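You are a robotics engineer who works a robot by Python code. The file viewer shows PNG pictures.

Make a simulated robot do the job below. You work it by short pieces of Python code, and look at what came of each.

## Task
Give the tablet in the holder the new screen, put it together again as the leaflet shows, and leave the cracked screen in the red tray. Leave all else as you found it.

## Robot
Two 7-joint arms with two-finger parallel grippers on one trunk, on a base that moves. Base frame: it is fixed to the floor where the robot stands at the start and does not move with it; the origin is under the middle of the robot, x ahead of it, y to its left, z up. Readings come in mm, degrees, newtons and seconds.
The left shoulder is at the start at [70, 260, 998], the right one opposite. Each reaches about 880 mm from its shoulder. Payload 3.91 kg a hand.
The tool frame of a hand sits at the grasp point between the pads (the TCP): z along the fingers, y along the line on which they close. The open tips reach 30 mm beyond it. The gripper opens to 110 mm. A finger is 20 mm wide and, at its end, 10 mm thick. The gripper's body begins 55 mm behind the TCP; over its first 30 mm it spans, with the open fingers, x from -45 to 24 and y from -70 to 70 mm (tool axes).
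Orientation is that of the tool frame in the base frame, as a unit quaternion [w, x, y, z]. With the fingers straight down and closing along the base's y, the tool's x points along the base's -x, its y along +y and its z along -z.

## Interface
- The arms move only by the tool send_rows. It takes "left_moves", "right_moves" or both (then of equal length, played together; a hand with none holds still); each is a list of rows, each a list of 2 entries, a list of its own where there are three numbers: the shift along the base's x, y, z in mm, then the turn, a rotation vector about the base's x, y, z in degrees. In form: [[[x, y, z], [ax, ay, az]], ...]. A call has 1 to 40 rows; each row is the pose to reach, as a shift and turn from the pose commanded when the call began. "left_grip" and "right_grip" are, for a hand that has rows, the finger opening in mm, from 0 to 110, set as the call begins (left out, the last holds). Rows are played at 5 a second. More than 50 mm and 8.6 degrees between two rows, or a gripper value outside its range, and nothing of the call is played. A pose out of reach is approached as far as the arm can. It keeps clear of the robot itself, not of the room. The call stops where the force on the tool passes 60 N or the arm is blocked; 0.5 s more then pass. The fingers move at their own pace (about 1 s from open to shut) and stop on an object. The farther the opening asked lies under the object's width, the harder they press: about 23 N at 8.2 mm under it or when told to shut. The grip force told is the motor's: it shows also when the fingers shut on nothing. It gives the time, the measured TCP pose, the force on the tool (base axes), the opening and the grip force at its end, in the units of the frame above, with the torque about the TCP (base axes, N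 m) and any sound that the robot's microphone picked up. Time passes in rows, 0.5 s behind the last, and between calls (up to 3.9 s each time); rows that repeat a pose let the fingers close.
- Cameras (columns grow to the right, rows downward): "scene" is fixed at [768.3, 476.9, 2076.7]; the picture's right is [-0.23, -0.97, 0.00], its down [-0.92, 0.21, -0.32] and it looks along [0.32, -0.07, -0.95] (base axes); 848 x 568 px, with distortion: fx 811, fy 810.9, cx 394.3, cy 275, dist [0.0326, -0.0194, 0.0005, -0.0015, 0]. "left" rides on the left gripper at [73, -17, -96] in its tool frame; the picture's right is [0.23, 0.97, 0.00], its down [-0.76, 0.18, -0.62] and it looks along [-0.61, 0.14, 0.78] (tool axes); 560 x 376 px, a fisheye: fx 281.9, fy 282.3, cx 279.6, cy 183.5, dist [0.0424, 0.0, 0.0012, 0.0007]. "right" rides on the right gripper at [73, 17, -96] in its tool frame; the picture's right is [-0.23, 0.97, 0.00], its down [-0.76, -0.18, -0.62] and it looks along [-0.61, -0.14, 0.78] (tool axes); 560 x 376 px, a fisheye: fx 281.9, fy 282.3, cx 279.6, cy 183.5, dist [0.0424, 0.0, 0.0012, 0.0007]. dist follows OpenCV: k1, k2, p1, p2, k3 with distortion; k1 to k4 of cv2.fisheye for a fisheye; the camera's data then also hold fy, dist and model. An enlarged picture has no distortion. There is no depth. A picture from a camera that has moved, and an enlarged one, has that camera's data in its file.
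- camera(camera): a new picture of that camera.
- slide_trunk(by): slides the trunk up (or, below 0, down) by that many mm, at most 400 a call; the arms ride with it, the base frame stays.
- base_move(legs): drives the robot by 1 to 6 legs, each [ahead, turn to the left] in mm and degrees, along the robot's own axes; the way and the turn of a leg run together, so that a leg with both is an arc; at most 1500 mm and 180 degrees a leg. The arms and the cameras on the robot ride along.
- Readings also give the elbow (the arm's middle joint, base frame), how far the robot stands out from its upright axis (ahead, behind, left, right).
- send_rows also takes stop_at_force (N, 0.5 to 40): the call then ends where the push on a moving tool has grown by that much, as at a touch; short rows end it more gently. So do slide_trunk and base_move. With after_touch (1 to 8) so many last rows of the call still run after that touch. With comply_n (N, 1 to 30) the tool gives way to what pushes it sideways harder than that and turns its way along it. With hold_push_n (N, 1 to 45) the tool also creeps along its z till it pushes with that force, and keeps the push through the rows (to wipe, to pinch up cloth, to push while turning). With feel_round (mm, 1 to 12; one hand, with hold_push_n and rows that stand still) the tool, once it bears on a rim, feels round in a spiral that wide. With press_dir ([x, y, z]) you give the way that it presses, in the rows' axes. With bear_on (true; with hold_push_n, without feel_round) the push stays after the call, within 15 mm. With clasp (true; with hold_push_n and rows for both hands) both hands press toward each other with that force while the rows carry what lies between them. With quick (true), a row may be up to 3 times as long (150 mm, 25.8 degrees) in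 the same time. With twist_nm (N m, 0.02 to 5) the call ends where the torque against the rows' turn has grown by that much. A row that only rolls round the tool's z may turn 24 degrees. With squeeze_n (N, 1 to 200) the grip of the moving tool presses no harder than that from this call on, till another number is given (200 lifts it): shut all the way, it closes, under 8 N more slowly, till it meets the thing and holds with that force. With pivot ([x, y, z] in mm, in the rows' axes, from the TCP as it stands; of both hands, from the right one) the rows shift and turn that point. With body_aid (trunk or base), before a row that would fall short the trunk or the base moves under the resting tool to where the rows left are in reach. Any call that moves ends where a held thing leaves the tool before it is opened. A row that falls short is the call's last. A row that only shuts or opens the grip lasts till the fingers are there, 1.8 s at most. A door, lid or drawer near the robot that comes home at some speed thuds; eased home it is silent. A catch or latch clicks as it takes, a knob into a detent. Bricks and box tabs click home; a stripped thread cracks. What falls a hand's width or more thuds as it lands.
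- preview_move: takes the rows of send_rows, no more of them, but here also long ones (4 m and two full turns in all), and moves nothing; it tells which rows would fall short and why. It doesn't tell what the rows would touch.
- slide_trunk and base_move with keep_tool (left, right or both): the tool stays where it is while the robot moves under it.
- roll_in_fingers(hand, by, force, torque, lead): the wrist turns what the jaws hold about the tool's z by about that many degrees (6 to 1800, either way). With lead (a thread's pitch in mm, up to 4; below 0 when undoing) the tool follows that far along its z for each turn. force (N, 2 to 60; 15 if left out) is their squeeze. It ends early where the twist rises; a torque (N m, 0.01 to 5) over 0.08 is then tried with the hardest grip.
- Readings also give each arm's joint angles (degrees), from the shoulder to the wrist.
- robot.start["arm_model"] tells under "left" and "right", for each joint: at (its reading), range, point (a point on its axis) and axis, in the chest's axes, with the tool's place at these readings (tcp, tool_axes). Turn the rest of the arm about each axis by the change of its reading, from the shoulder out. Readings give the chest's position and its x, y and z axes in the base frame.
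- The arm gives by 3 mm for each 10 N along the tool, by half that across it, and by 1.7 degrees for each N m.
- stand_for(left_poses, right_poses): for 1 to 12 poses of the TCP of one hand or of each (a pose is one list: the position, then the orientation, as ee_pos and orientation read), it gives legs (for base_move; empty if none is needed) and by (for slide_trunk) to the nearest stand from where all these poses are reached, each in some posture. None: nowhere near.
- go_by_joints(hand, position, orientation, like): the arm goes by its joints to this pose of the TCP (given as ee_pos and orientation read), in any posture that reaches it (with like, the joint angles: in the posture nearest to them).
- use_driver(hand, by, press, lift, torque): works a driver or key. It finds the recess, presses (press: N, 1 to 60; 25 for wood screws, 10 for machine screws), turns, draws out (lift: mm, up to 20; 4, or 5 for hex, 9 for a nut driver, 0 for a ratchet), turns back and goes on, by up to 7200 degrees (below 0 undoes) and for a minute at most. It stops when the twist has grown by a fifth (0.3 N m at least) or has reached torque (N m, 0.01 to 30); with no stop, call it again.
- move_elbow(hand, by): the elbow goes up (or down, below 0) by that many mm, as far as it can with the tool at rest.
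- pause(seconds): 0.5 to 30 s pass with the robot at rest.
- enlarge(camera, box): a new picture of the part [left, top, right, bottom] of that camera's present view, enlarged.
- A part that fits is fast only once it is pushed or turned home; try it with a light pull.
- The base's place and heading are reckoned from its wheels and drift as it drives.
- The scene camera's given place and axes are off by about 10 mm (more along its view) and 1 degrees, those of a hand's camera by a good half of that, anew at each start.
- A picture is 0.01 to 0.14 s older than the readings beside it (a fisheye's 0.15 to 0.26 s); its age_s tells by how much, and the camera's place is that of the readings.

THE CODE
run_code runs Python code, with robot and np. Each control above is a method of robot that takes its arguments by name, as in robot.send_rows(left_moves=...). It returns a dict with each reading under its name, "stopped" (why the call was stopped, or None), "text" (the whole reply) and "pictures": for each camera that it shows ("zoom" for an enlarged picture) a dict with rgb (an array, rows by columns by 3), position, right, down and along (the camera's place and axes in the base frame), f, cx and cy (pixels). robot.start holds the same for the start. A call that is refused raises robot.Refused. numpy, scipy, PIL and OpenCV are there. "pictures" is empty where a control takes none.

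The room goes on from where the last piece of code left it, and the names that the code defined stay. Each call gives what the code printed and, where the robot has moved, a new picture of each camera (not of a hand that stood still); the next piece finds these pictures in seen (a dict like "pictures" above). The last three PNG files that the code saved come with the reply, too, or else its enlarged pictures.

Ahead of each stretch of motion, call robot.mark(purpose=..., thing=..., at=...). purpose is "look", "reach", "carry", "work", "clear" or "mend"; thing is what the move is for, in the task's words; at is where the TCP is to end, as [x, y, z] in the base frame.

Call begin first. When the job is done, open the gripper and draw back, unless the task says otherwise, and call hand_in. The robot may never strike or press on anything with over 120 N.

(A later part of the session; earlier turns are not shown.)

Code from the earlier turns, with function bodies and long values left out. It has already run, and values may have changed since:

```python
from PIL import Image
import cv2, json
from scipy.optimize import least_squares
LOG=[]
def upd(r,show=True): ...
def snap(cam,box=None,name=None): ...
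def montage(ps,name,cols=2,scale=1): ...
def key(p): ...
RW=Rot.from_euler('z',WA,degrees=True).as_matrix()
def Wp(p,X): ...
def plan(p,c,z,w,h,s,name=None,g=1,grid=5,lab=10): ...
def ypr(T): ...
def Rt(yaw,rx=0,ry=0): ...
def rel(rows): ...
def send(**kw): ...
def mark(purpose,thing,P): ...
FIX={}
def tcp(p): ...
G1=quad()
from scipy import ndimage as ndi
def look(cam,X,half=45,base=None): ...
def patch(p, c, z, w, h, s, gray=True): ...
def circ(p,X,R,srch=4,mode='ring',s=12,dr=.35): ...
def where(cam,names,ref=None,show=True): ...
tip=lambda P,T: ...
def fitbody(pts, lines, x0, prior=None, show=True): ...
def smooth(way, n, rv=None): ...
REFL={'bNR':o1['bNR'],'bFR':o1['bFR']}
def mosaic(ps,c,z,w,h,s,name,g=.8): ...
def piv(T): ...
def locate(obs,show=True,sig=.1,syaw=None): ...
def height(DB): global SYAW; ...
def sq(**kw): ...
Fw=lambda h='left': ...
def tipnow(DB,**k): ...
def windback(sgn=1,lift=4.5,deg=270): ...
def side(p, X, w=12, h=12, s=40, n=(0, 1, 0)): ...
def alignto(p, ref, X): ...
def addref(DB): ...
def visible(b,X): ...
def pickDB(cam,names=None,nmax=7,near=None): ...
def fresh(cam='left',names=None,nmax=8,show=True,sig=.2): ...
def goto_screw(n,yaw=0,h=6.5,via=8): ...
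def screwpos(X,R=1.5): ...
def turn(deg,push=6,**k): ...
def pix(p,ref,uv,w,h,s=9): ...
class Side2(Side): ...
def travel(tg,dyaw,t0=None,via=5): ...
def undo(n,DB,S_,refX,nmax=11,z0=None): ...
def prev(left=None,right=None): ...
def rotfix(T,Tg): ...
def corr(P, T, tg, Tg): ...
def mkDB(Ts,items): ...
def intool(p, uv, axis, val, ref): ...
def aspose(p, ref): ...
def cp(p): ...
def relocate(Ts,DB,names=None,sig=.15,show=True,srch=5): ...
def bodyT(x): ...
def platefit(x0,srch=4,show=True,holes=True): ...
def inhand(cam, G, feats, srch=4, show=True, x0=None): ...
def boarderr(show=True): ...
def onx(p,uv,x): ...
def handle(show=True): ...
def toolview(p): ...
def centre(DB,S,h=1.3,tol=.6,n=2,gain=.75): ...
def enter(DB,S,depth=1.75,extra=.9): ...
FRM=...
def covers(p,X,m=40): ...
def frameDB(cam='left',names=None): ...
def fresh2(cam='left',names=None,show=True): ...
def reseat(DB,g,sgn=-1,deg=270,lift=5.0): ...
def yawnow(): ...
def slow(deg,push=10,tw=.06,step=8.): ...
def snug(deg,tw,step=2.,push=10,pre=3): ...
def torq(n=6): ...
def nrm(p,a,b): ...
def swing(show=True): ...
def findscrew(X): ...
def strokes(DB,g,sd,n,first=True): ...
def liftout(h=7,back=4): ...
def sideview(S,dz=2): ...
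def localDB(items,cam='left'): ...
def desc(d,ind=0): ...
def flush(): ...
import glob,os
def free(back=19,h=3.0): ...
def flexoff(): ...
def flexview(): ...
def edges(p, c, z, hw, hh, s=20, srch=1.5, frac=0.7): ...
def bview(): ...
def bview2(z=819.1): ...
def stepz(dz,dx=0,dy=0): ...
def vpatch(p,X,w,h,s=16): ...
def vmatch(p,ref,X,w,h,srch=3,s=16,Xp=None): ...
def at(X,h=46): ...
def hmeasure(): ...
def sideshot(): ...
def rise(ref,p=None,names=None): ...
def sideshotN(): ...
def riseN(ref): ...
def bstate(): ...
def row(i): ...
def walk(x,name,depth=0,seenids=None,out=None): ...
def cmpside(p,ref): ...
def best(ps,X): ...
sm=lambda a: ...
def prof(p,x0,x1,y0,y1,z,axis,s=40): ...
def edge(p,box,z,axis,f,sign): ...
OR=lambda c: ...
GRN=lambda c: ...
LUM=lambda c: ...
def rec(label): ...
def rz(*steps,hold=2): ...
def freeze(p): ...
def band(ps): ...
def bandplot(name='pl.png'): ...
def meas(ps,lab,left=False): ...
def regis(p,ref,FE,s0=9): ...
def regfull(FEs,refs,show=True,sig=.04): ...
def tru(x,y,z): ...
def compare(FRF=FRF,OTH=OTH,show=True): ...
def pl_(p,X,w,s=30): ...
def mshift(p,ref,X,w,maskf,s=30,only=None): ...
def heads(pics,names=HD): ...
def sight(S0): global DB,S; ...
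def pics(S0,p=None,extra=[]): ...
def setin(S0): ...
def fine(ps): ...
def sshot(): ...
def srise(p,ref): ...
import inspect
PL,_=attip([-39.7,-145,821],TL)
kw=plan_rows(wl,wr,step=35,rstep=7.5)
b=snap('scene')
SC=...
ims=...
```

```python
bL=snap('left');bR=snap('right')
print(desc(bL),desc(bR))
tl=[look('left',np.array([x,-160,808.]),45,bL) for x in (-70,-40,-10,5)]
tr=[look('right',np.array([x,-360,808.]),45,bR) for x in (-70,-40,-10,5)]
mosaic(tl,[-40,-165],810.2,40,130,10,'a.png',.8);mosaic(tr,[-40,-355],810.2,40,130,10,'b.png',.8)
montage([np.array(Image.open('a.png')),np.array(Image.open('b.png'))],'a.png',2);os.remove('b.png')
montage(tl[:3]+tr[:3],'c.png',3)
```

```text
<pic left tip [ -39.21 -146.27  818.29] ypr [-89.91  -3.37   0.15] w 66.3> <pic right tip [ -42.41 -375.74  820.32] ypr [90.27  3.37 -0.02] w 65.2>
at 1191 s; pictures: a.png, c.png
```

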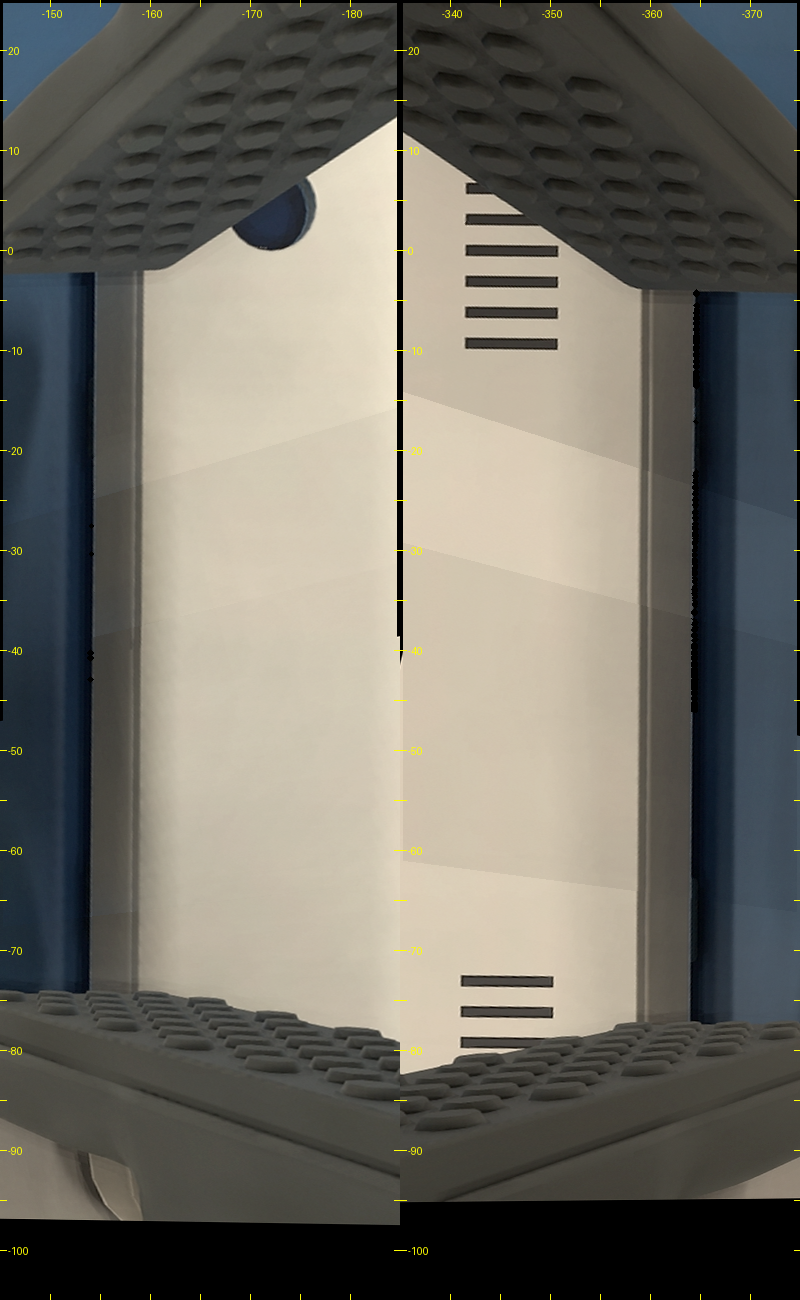

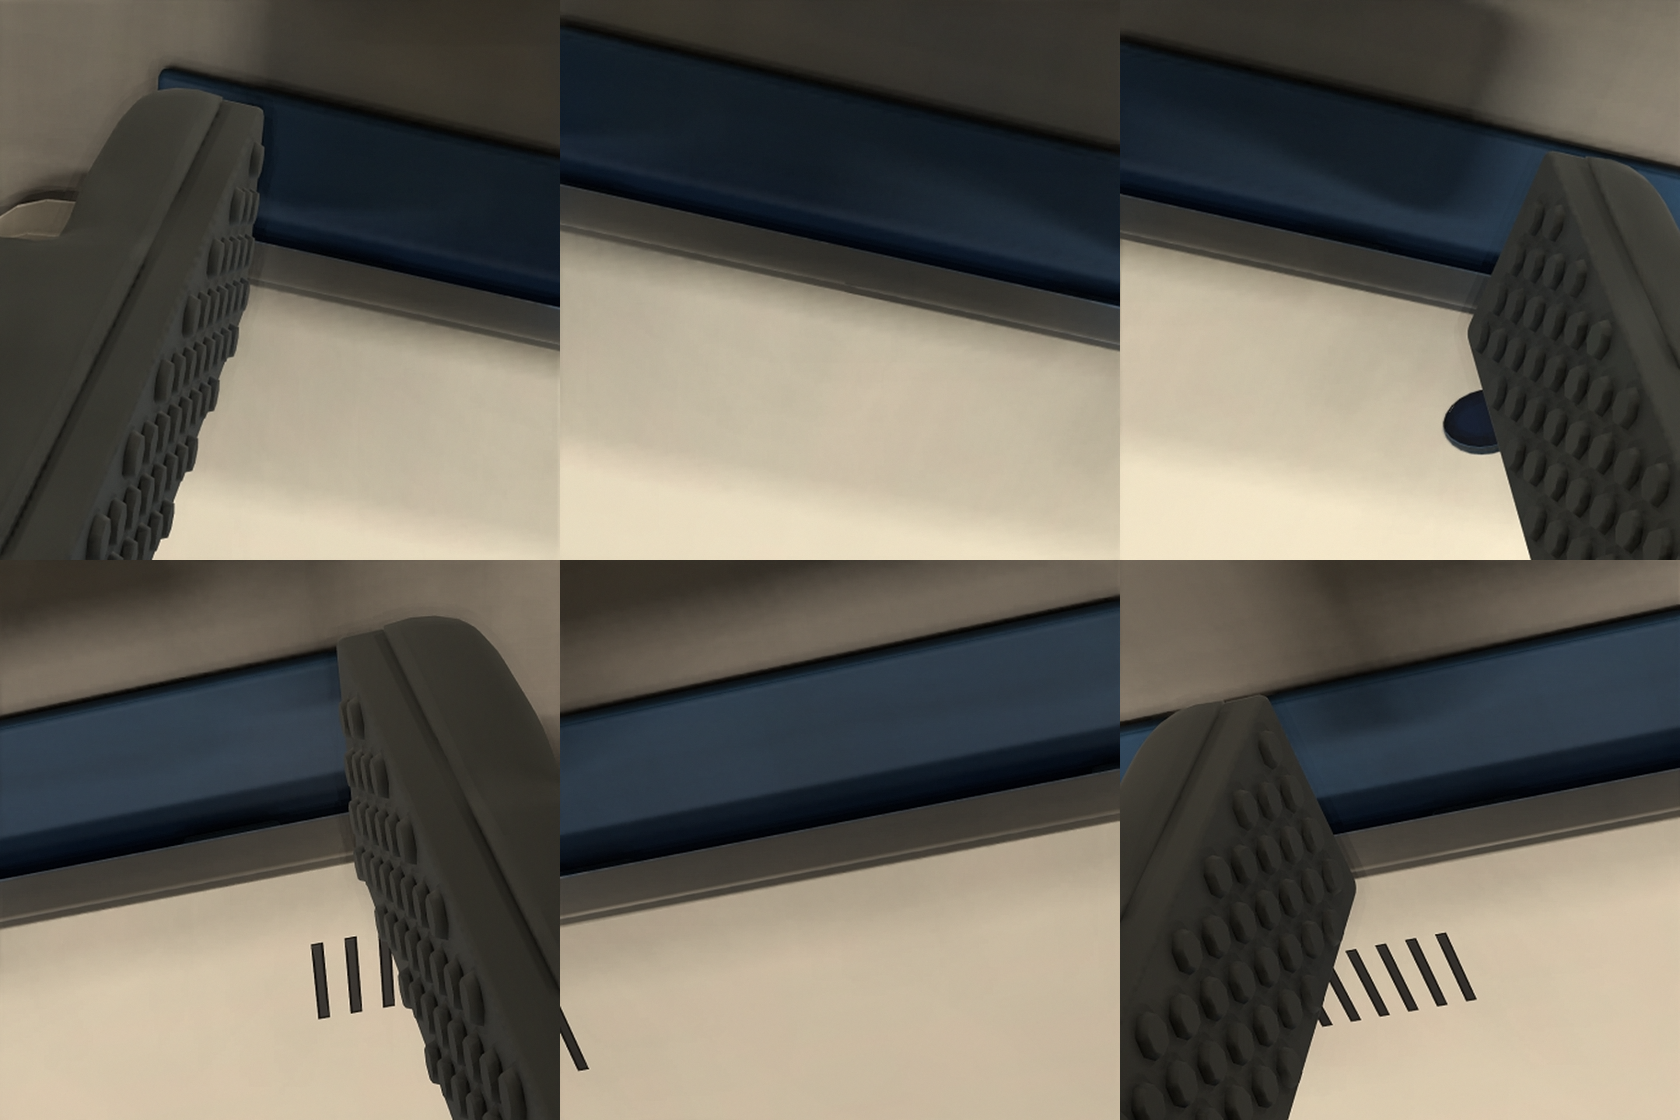

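```python
montage([G1[k] for k in ('ra','rb','rc','la','lb','lc')],'a.png',3)
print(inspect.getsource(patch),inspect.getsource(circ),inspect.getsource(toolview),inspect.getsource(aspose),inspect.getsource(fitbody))
ims=[plan(G1[k],[0,-92],821.46,30,110,10,None,.8,5,10) for k in ('ra','rb','rc')]+[plan(G1[k],[0,92],821.46,30,110,10,None,.8,5,10) for k in ('la','lb','lc')]
montage(ims,'b.png',6)
```

```text
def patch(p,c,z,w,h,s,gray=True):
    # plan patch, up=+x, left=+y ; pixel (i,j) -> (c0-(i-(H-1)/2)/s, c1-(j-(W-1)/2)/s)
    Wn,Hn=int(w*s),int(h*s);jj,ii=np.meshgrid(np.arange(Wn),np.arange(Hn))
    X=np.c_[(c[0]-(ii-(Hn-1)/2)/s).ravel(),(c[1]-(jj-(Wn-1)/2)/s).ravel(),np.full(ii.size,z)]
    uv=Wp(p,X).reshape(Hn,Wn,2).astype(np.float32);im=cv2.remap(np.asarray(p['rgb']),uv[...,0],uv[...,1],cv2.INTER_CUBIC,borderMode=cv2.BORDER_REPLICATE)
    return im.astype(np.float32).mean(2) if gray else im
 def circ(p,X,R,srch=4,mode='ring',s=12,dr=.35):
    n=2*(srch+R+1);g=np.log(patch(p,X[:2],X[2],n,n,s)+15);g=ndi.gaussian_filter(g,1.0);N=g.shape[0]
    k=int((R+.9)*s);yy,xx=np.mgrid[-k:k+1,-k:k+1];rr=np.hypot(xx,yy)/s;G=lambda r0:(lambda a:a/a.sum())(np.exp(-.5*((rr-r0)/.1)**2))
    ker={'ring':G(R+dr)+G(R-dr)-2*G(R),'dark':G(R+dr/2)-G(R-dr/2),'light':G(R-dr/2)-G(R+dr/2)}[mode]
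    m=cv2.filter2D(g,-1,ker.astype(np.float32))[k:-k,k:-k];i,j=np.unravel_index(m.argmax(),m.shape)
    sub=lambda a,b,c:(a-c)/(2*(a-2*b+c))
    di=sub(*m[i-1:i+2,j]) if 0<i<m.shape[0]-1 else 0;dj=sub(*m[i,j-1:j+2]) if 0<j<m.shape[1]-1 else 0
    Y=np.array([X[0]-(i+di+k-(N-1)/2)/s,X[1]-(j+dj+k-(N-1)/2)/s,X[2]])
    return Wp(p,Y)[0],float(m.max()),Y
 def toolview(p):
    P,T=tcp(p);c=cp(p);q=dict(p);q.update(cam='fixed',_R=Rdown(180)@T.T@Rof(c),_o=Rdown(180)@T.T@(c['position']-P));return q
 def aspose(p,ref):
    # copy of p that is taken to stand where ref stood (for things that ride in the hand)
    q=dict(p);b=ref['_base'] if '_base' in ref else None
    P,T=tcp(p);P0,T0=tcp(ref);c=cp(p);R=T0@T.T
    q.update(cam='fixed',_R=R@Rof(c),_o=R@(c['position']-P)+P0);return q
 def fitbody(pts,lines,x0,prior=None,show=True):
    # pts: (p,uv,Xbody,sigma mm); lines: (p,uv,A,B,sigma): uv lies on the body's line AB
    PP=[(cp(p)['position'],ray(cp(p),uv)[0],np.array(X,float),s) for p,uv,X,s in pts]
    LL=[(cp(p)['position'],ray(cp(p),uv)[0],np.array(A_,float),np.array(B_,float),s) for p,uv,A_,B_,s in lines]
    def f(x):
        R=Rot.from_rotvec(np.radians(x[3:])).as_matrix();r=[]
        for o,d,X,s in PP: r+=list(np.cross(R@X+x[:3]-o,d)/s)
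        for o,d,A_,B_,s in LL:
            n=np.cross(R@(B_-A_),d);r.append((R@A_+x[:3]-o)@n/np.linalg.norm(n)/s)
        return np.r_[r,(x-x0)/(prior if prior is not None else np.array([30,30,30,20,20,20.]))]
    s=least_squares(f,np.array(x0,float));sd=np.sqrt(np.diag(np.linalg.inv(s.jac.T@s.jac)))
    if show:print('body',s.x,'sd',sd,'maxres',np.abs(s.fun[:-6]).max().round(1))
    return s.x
at 1191 s; pictures: a.png, b.png
```

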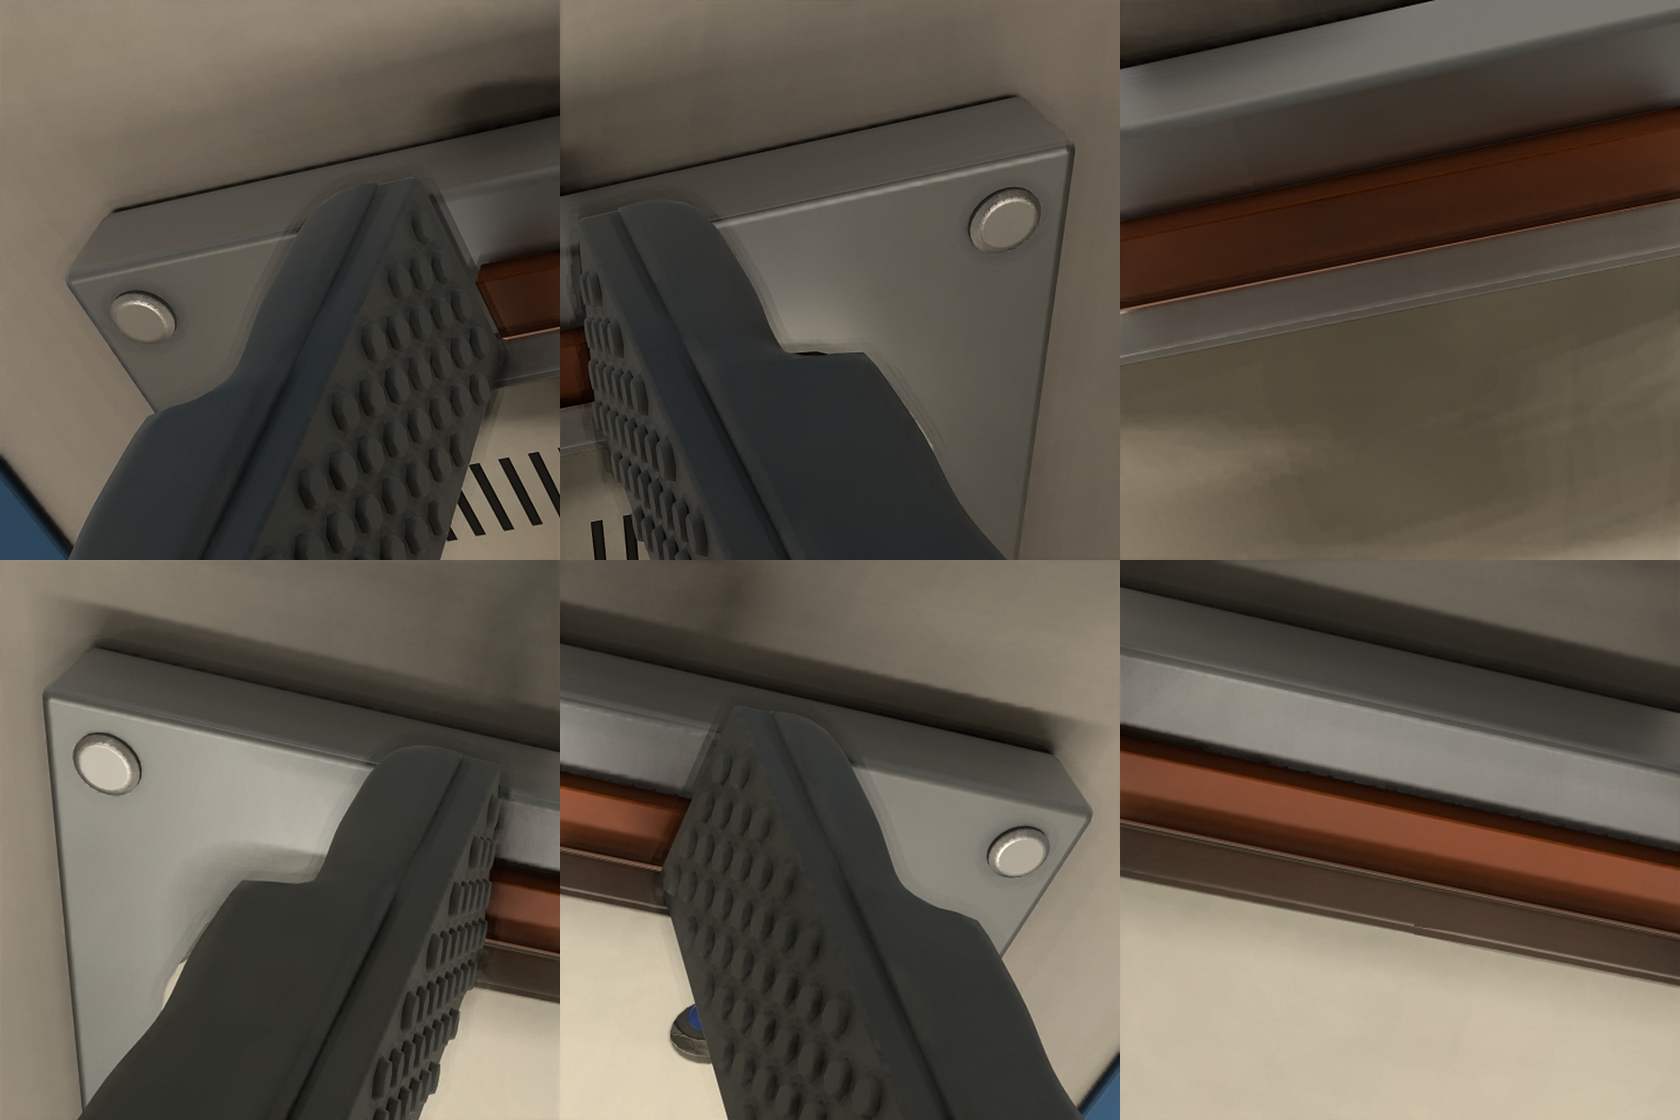

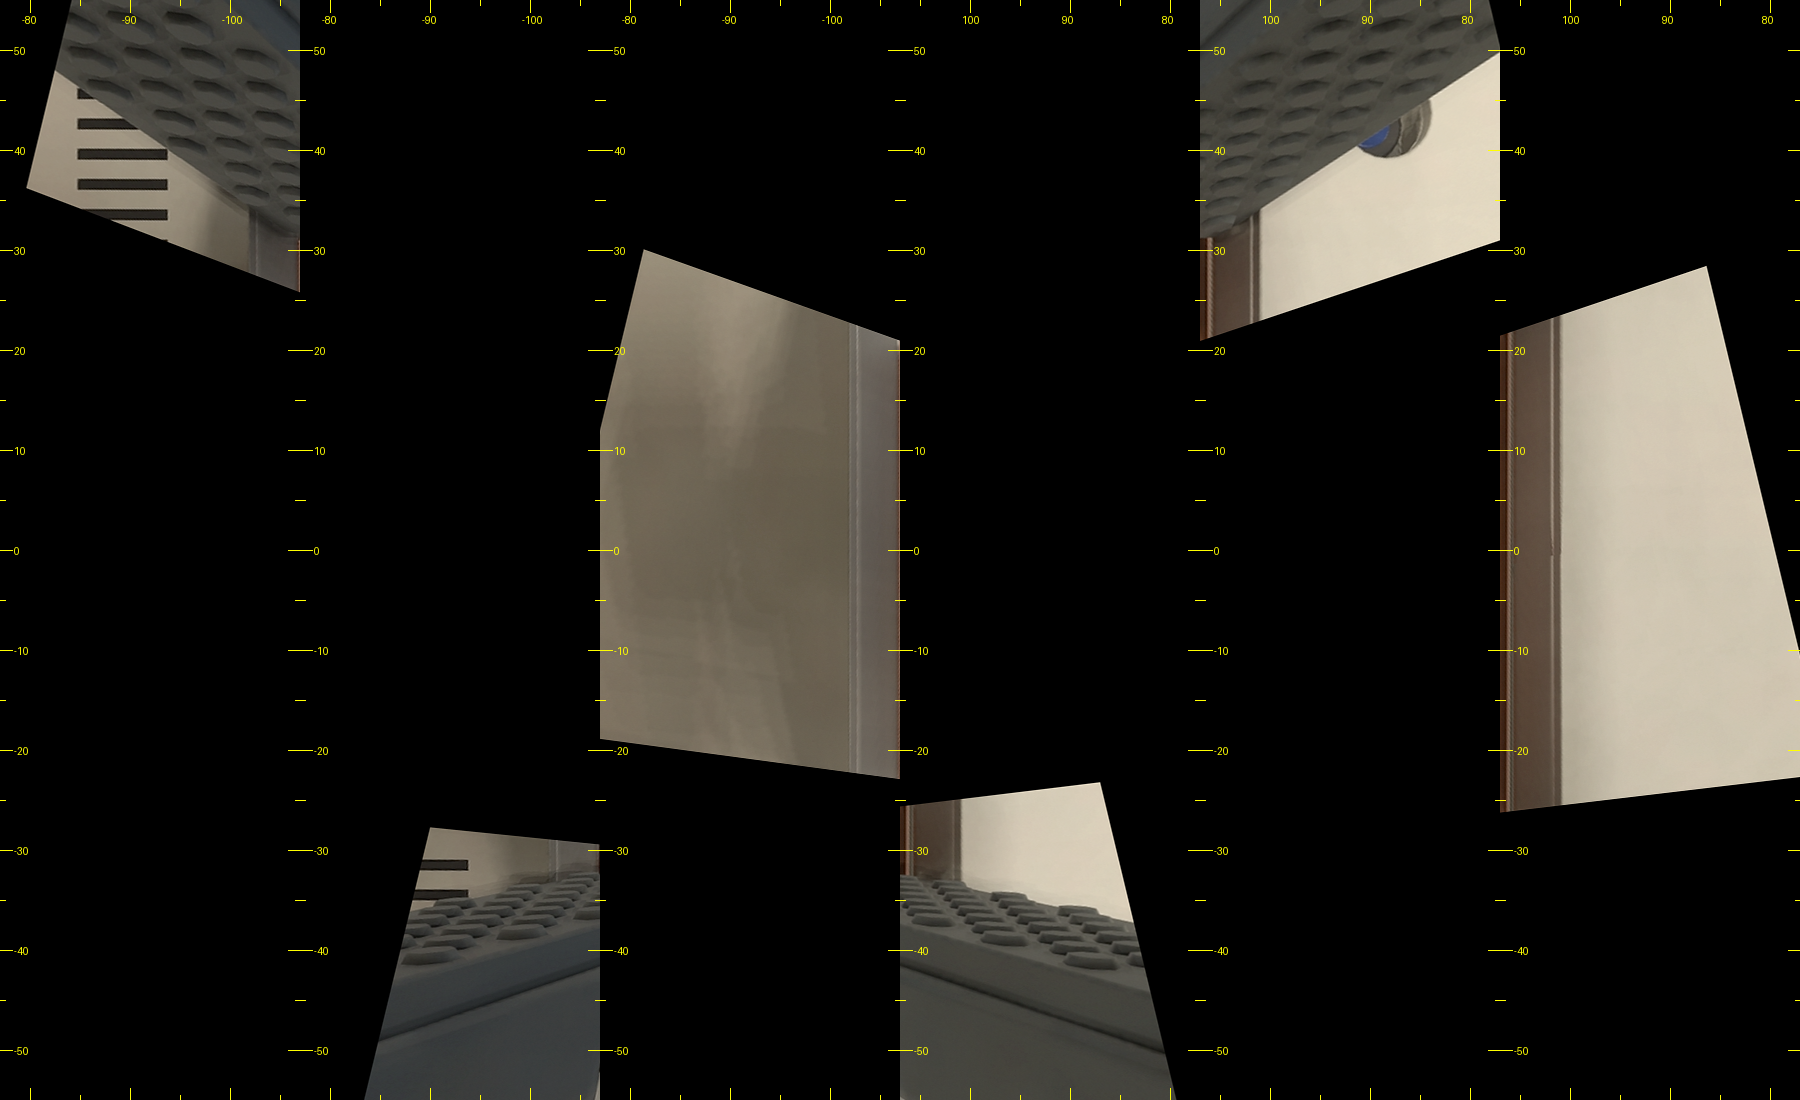

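```python
def cw(c,X): # cover coords -> work
    a=np.radians(c[3]);return np.array([c[0]+X[0]*np.cos(a)-X[1]*np.sin(a),c[1]+X[0]*np.sin(a)+X[1]*np.cos(a),c[2]])
LL=lambda c:np.log(LUM(c)+6)
def slot(p,X,s=1.4):
    x,y,z=X
    t,cc=prof(p,x-s,x+s,y-3,y+3,z,'x');v=LUM(cc);x=t[ndi.gaussian_filter1d(v,10).argmin()]
    x=(edge(p,(x-1.2,x+.1,y-3,y+3),z,'x',LUM,-1)+edge(p,(x-.1,x+1.2,y-3,y+3),z,'x',LUM,1))/2
    y0=edge(p,(x-.25,x+.25,y-7,y-2),z,'y',LUM,-1);y1=edge(p,(x-.25,x+.25,y+2,y+7),z,'y',LUM,1)
    return np.array([x,(y0+y1)/2,z]),y1-y0
def covR(c,b=None,ps=None,show=True):
    b=b or snap('right');c=list(c)
    ps=ps or [look('right',cw(c,[x,-92]),45,b) for x in (31,-31,0)]
    for it in range(3):
        A,la=slot(ps[0],cw(c,[31,-88.75]));B,lb=slot(ps[1],cw(c,[-31,-88.75]));o=cp(ps[0])['position']
        k=62.0/np.linalg.norm(A-B);A=o+(A-o)*k;B=o+(B-o)*k
        yaw=np.degrees(np.arctan2(*(A-B)[1::-1]));M=(A+B)/2
        c=[M[0]-88.75*np.sin(np.radians(yaw)),M[1]+88.75,M[2],yaw]
    E=cw(c,[0,-101.5]);e=edge(ps[2],(E[0]-10,E[0]+10,E[1]-1.5,E[1]+1.5),c[2],'y',LUM,1)
    P,T=tcp(ps[0])
    if show:print('R: slots mid',M.round(2),'yaw %.2f'%yaw,'len %.2f %.2f'%(la,lb),'edge %.2f'%e,'| tip',tip(P,T).round(2),'tip-edge',(tip(P,T)-[E[0],e,c[2]]).round(2),ypr(T))
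    return dict(M=M,yaw=yaw,e=e,c=c,ps=ps,P=P,T=T,E=np.array([E[0],e,c[2]]))
cR=covR([-39.7,-257.5,810.2+1.5,-.4],bR)
E=np.array([-39.8,-159,810.2]);pe=look('left',E,45,bL);ph=look('left',np.array([2,-172,810.2]),45,bL)
montage([plan(pe,E[:2],810.2,16,16,40,None,.8,1,2),plan(ph,[4.5,-172],810.2,16,16,40,None,.8,1,2),plan(cR['ps'][2],cR['E'][:2],cR['E'][2],16,16,40,None,.8,1,2)],'a.png',3)
```

```text
R: slots mid [ -41.73 -348.68  813.49] yaw -0.31 len 9.01 8.97 edge -361.23 | tip [ -42.41 -375.74  820.32] tip-edge [ -0.61 -14.51   6.82] [90.27  3.37 -0.02]
at 1191 s; pictures: a.png
```

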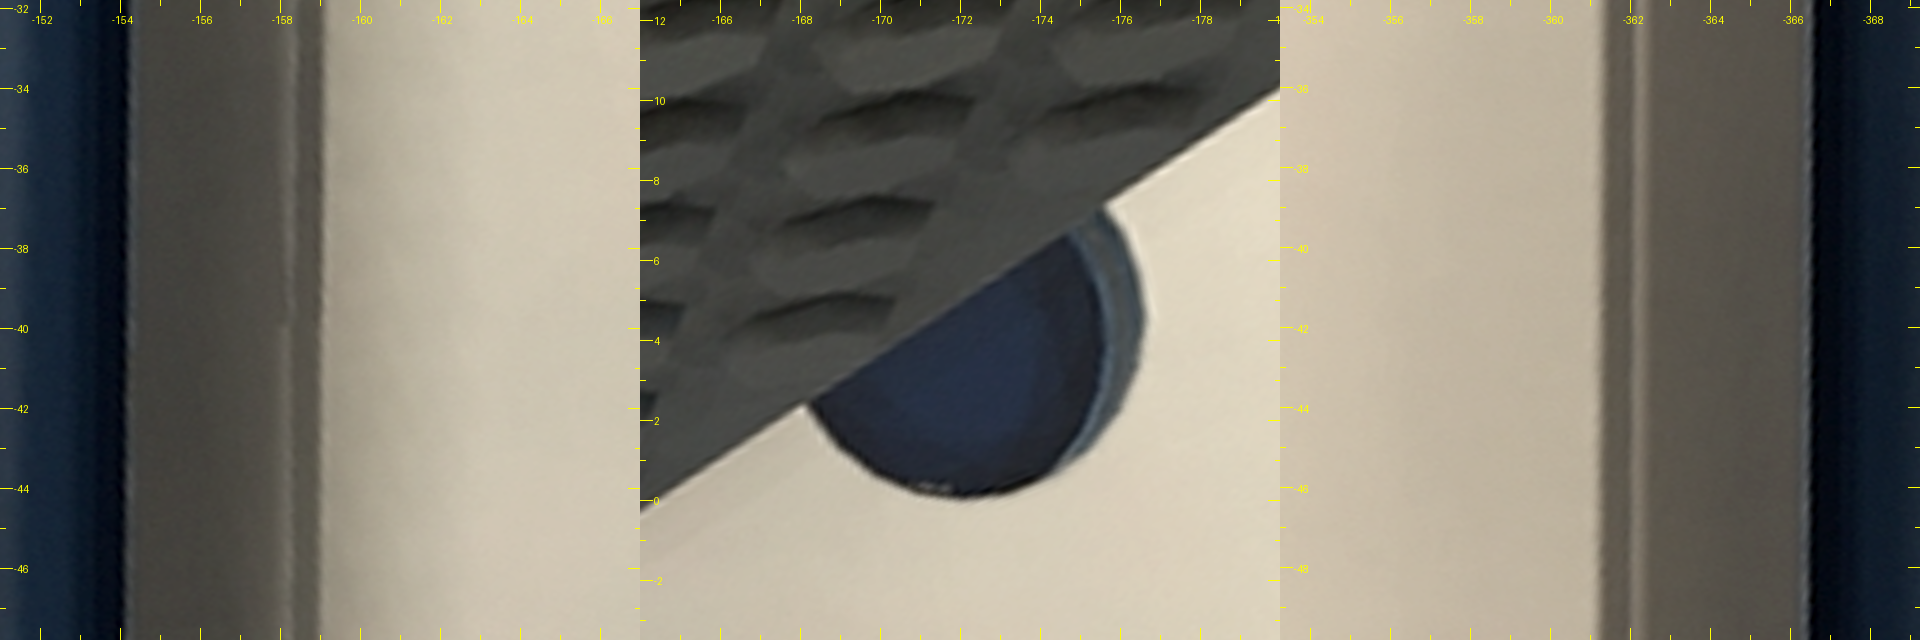

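```python
def covL(c,b=None,ps=None,show=True):
    b=b or snap('left');c=list(c)
    ps=ps or [look('left',cw(c,X),45,b) for X in ([41,90],[0,101],[-22,101])]
    H=cw(c,[44.4,88.55]);p=ps[0]
    for it in range(3):
        pts=[]
        for a in np.radians(np.arange(165,275,6)):
            u=np.array([np.cos(a),np.sin(a),0]);t=np.arange(4.5-(2 if it==0 else .55),4.5+(2 if it==0 else .9),.025)
            uv=Wp(p,H+t[:,None]*u).astype(np.float32);v=LUM(cv2.remap(np.asarray(p['rgb']),uv[None,:,0],uv[None,:,1],cv2.INTER_CUBIC)[0].astype(float))
            hi=np.median(v[-8:]);lo=v.min();g=np.gradient(ndi.gaussian_filter1d(v,2));i=g[3:-3].argmax()+3;w=np.clip(g[max(i-6,0):i+7]-g[i]*.4,0,None);pts.append(H+u*(t[max(i-6,0):i+7]*w).sum()/w.sum())
        pts=np.array(pts);s=least_squares(lambda x:np.hypot(*(pts[:,:2]-x).T)-4.5,H[:2],loss='soft_l1',f_scale=.05);H=np.r_[s.x,c[2]]
    E=cw(c,[0,101.5]);es=[]
    for pp,x in ((ps[0],24),(ps[1],0),(ps[2],-24)):
        Q=cw(c,[x,101.5]);es.append(edge(pp,(Q[0]-4,Q[0]+4,Q[1]-2,Q[1]+1.5),c[2],'y',LUM,-1))
    yaw=np.degrees(np.arctan2(es[0]-es[2],48));x0=H[0]-44.4-13*np.sin(np.radians(yaw));P,T=tcp(p)
    E=np.array([x0,es[1],c[2]])
    if show:print('L: hole',H.round(2),'rms %.2f'%s.fun.std(),'edge',np.round(es,2),'yaw %.2f'%yaw,'E',E.round(2),'| tip',tip(P,T).round(2),'tip-edge',(tip(P,T)-E).round(2),ypr(T))
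    return dict(H=H,yaw=yaw,E=E,ps=ps,P=P,T=T)
cL=covL([-40.6,-260.5,810.2,-.4],bL)
TLg=Rt(269.6,-3.2);TRg=Rt(89.6,3.2)
dl,rl=corr(cL['P'],cL['T'],cL['E']+[0,12.4,-6.2],TLg);dr,rr=corr(cR['P'],cR['T'],cR['E']+[0,-12.4,-6.2],TRg);print(dl,rl,dr,rr)
fs=[.2,.45,.7,.9,1,1]
r=send(left_moves=rel([[dl*f,rl*min(1,2*f)] for f in fs]),right_moves=rel([[dr*f,rr*min(1,2*f)] for f in fs]),stop_at_force=4)
FIX.pop(key(snap('left')),None);FIX.pop(key(snap('right')),None)
P,T,oL=where('left',['bNR','bFR'],REFL)
cL=covL([-40.6,-260.5,810.2,-.4]);cR=covR([-41.1,-259.9,813.3,-.3])
```

```text
L: hole [   4.53 -172.09  810.2 ] rms 0.02 edge [-159.25 -159.04 -158.88] yaw -0.44 E [ -39.77 -159.04  810.2 ] | tip [ -39.21 -146.27  818.29] tip-edge [ 0.56 12.77  8.09] [-89.91  -3.37   0.15]
[ -0.64  -0.46 -14.29] [ 0.17 -0.18 -0.49] [  0.62   2.2  -13.02] [-0.17  0.06 -0.67]
t 1192.8 stopped: None ["left joints allow a turn about the tool's z of: [290.0, -60.0]", "right joints allow a turn about the tool's z of: [90.0, -250.0]"]
left P [ -39.8  -144.93  835.4 ] ypr [-90.47  -3.33   0.28] F [-0.75  0.69 -0.3 ] M [-0.02 -0.01  0.02] w 66.3 gf 0.0 q [83, -8, -113, 104, -67, -13, 112]
right P [ -41.81 -375.76  837.  ] ypr [89.17  3.03  0.38] F [0.3 0.6 0.5] M [ 0.01  0.01 -0.03] w 65.2 gf 0.1 q [84, 43, -118, 128, -63, -22, 79]
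left TCP [ -39.89 -145.48  834.94] ypr [-90.41  -3.4    0.21] tip [ -40.   -147.26  805.  ] corr [-0.01 -0.01 -0.    0.35 -0.98  0.7 ] res [0. 0.]
  ncc {'bNR': np.float64(0.69), 'bFR': np.float64(0.97)}
L: hole [   4.63 -172.23  810.2 ] rms 0.02 edge [-159.36 -159.08 -157.91] yaw -1.73 E [ -39.38 -159.08  810.2 ] | tip [ -40.   -147.26  805.  ] tip-edge [-0.62 11.82 -5.2 ] [-90.41  -3.4    0.21]
R: slots mid [ -42.74 -348.57  812.65] yaw -0.26 len 9.02 8.96 edge -361.17 | tip [ -42.43 -373.75  807.93] tip-edge [  0.36 -12.58  -4.72] [89.22  3.03  0.32]
at 1193 s; pictures: scene, right, left, 5759_zoom.png, 5760_zoom.png, 5761_zoom.png
```

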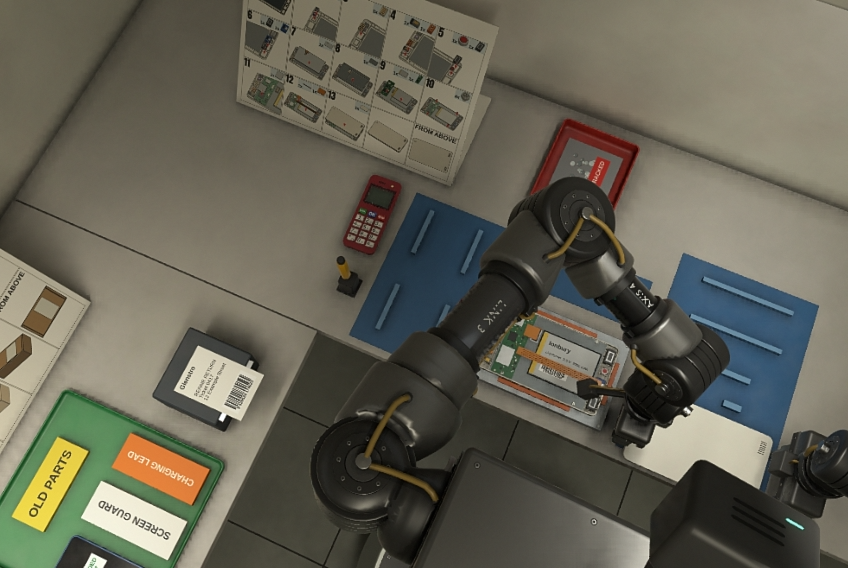

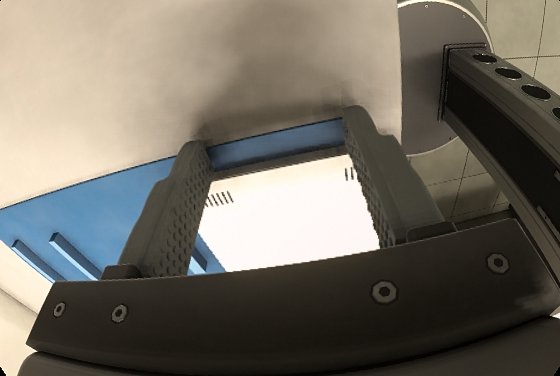

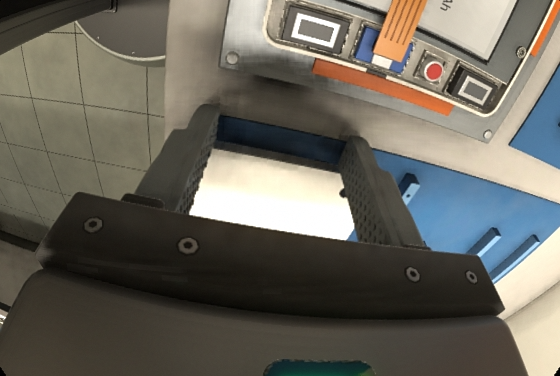

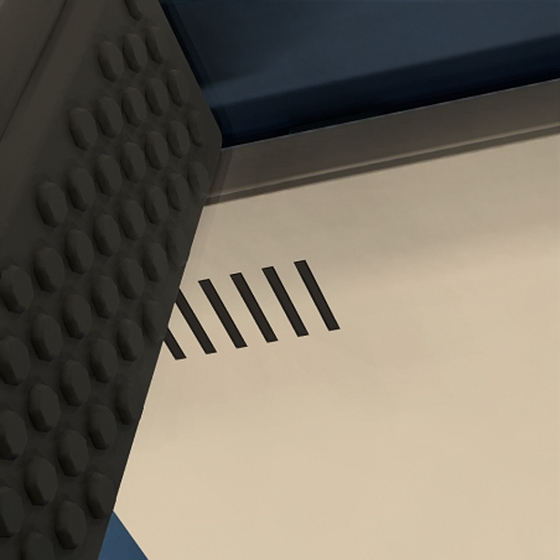

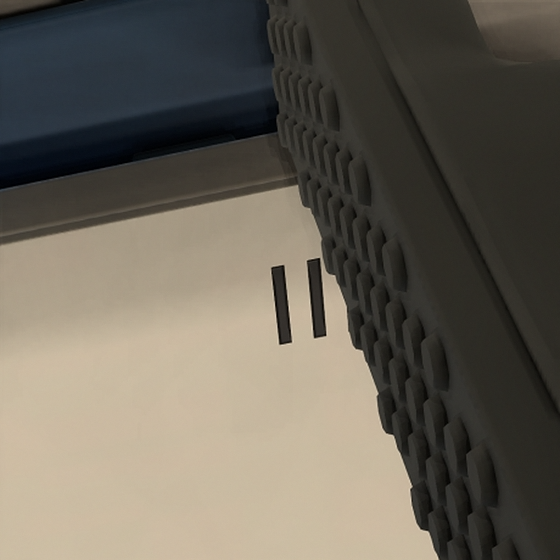

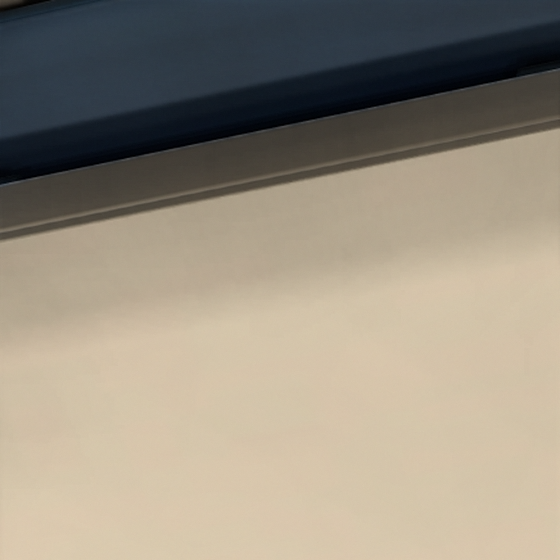

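```python
dl=np.array([.3,-.3,-1.0]);dr=np.array([-.3,1.0,-1.5])
r=send(left_moves=rel([[dl,[.1,-.15,0]]]*2),right_moves=rel([[dr,[.15,-.25,.45]]]*2))
FIX.pop(key(snap('left')),None);FIX.pop(key(snap('right')),None)
P,T,oL=where('left',['bNR','bFR'],REFL)
cL=covL([-40.6,-260.5,810.2,-.4]);cR=covR([-42.1,-259.8,812.7,-.3])
```

```text
t 1193.4 stopped: None ["left joints allow a turn about the tool's z of: [290.0, -60.0]", "right joints allow a turn about the tool's z of: [90.0, -250.0]"]
left P [ -39.54 -145.11  835.2 ] ypr [-90.47  -3.33   0.28] F [-0.22  0.46 -0.1 ] M [-0.01  0.   -0.01] w 66.3 gf 0.0 q [83, -8, -113, 104, -67, -13, 112]
right P [ -42.   -374.16  835.3 ] ypr [89.79  3.33 -0.02] F [0.3 0.1 0.1] M [-0.01  0.01  0.02] w 65.2 gf 0.0 q [84, 43, -118, 128, -63, -22, 78]
left TCP [ -39.67 -145.74  834.58] ypr [-90.41  -3.41   0.19] tip [ -39.77 -147.53  804.63] corr [-0.01 -0.01 -0.01  0.42 -1.04  0.61] res [0.01 0.01]
  ncc {'bNR': np.float64(0.68), 'bFR': np.float64(0.97)}
L: hole [   4.62 -172.27  810.2 ] rms 0.02 edge [-159.39 -159.11 -158.79] yaw -0.71 E [ -39.62 -159.11  810.2 ] | tip [ -39.77 -147.53  804.63] tip-edge [-0.15 11.59 -5.57] [-90.41  -3.41   0.19]
R: slots mid [ -41.46 -348.36  814.15] yaw -0.28 len 9.03 8.99 edge -360.98 | tip [ -41.99 -371.82  806.83] tip-edge [ -0.47 -10.84  -7.32] [89.75  3.44 -0.1 ]
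at 1193 s; pictures: scene, 5774_zoom.png, 5775_zoom.png, 5776_zoom.png
```

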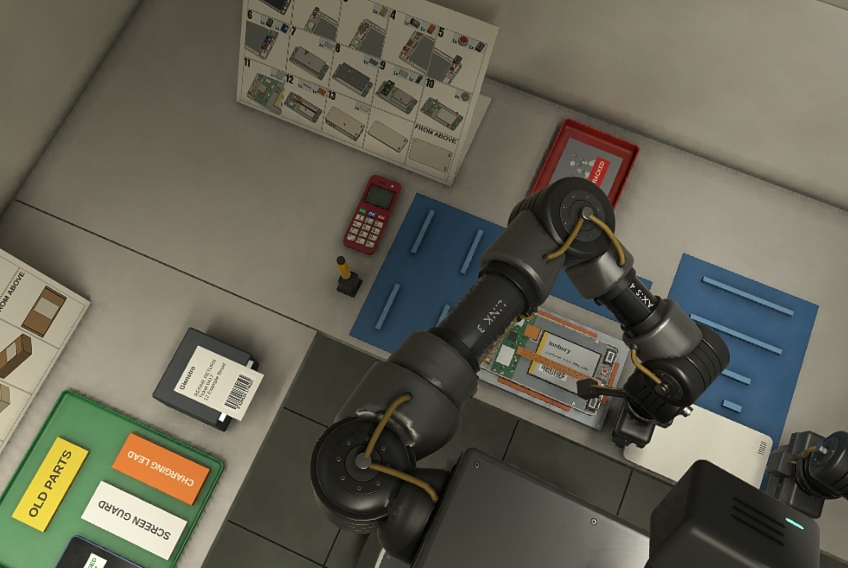

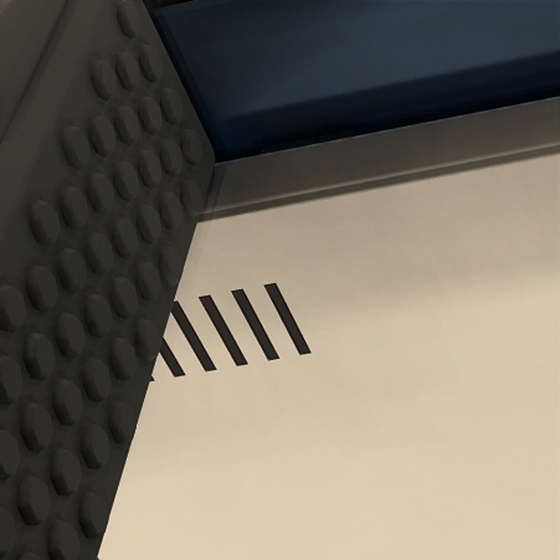

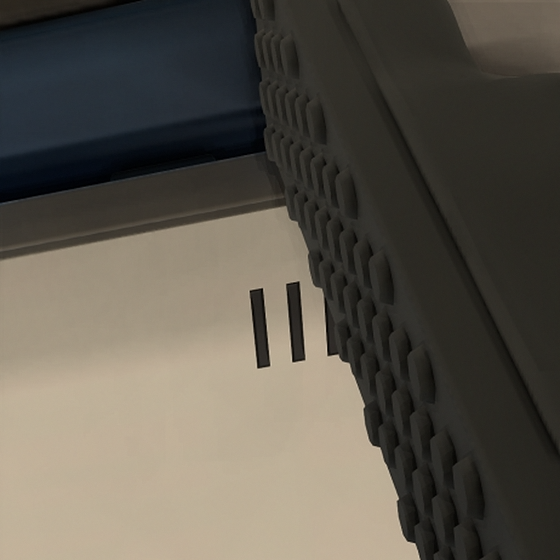

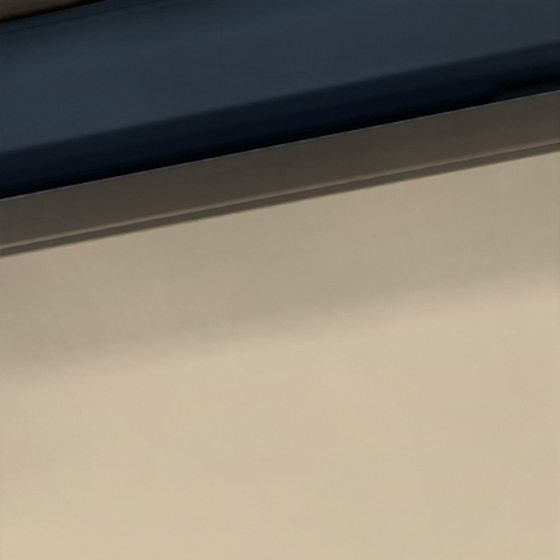

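```python
PIV=[float(x) for x in RW@np.array([0,114,-27.])]
def cl(rows,n=28,**k):
    r=upd(robot.send_rows(left_moves=rows,right_moves=rows,clasp=True,hold_push_n=n,pivot=PIV,**k),False)
    LOG[-1] is r
    row(len(LOG)-1);return r
mark('carry','cover',[0,113,853])
r=cl(rel([[[0,0,0]]]*5))
print(r['text'][:300])
FIX.pop(key(snap('left')),None);FIX.pop(key(snap('right')),None)
P,T,oL=where('left',['bNR','bFR'],REFL)
cL=covL([-40.6,-260.5,810.2,-.4]);cR=covR([-41.1,-259.6,813.7,-.3])
```

```text
584 t=1194.6 l tip[ -39.6 -149.   804.3] F[ 1.1 27.4 -0.5] M[ 0.71  0.09 -0.02] w66 | r tip[ -43.1 -370.8  804.2] F[ -0.5 -28.3   1.9] M[-0.68 -0.07 -0.05] w65 |  [] 
clock: 1194.6
left_ee_pos: [885.9, 99.0, 834.3]
left_orientation: [0.003, 0.894, 0.448, -0.008]
left_ft_force: [17.1, 21.4, -0.5]
left_mean force: [11.36, 14.92, 0.3]
left_ft_torque: [0.63, -0.35, -0.02]
left_grip_width: 66.3
left_gripper_force: 0.0
left_joint angles: [82.9, -9.7, -113.1, 102.2, -69
left TCP [ -38.5  -148.19  832.69] ypr [-90.49  -0.95   0.02] tip [ -38.51 -148.69  802.7 ] corr [ 0.   -0.01 -0.02  1.24  0.34  0.08] res [0.02 0.02]
  ncc {'bNR': np.float64(0.98), 'bFR': np.float64(0.98)}
L: hole [   4.83 -171.75  810.2 ] rms 0.02 edge [-158.96 -157.73 -157.6 ] yaw -1.62 E [ -39.21 -157.73  810.2 ] | tip [ -38.51 -148.69  802.7 ] tip-edge [ 0.69  9.04 -7.5 ] [-90.49  -0.95   0.02]
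R: slots mid [ -41.75 -347.85  812.82] yaw -0.24 len 8.99 8.96 edge -360.42 | tip [ -43.15 -369.73  804.97] tip-edge [-1.35 -9.32 -7.85] [89.58  1.29  0.02]
at 1195 s; pictures: scene, 5789_zoom.png, 5790_zoom.png, 5791_zoom.png
```

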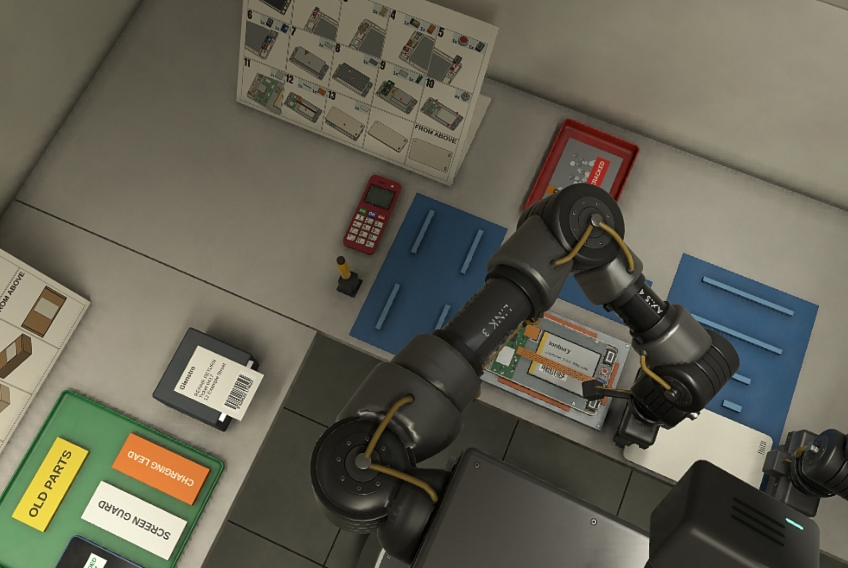

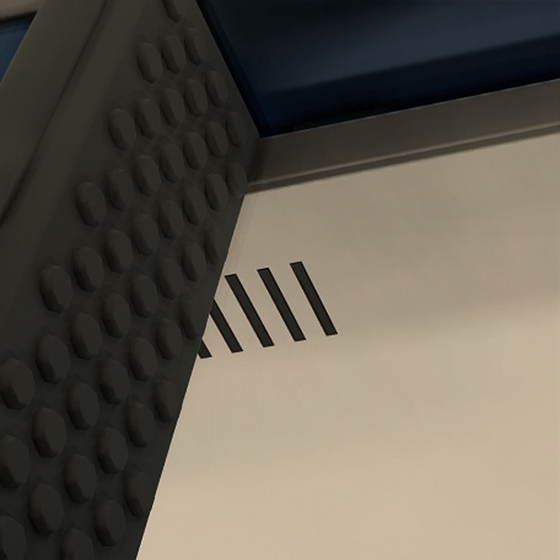

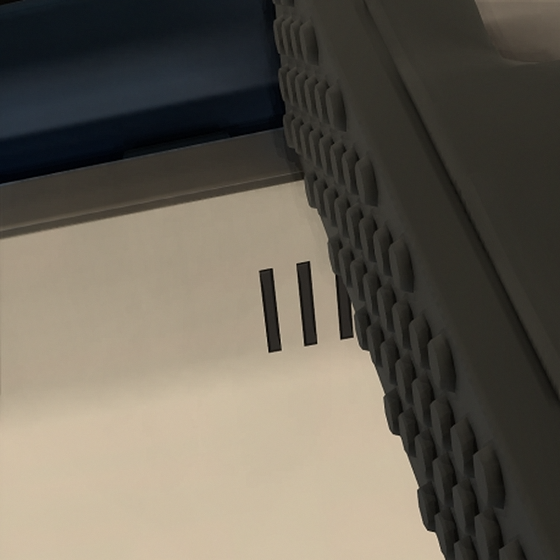

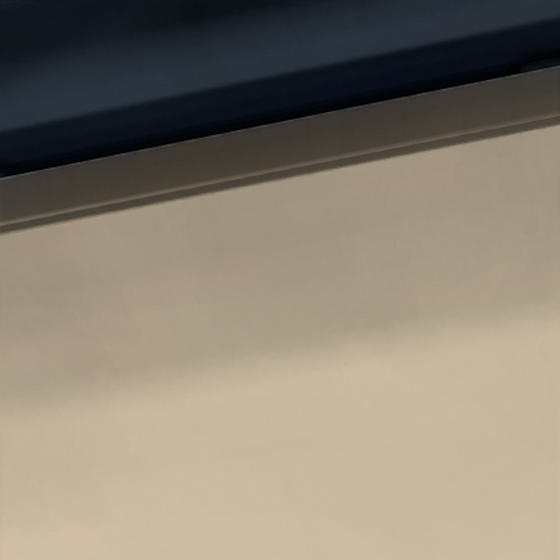

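```python
r=cl(smooth([([0,0,12],[0,0,0],1.5),([2,12,21],[0,0,0],1.2),([5,32,26],[0,0,0])],12))
FIX.pop(key(snap('left')),None);FIX.pop(key(snap('right')),None)
cR=covR([-36.5,-227.5,838.8,-.3])
cL=covL([-35.4,-228.2,836.5,-.4])
```

```text
585 t=1197.4 l tip[ -34.6 -116.2  829.6] F[ 0.9 27.1 -0.2] M[ 0.67 -0.   -0.05] w66 | r tip[ -37.8 -338.6  830.7] F[ -0.2 -28.4   0.3] M[-0.74 -0.04 -0.06] w65 |  [] 
R: slots mid [ -36.27 -316.6   838.9 ] yaw -0.15 len 9.00 8.97 edge -329.17 | tip [ -37.67 -338.42  831.  ] tip-edge [-1.37 -9.25 -7.89] [89.6   1.23 -0.03]
L: hole [   8.7  -140.19  836.5 ] rms 0.08 edge [-127.23 -126.19 -126.06] yaw -1.39 E [ -35.38 -126.19  836.5 ] | tip [ -34.53 -117.45  828.59] tip-edge [ 0.85  8.74 -7.91] [-90.37  -0.97  -0.11]
at 1197 s; pictures: scene, right, left, 5801_zoom.png, 5802_zoom.png, 5803_zoom.png
```

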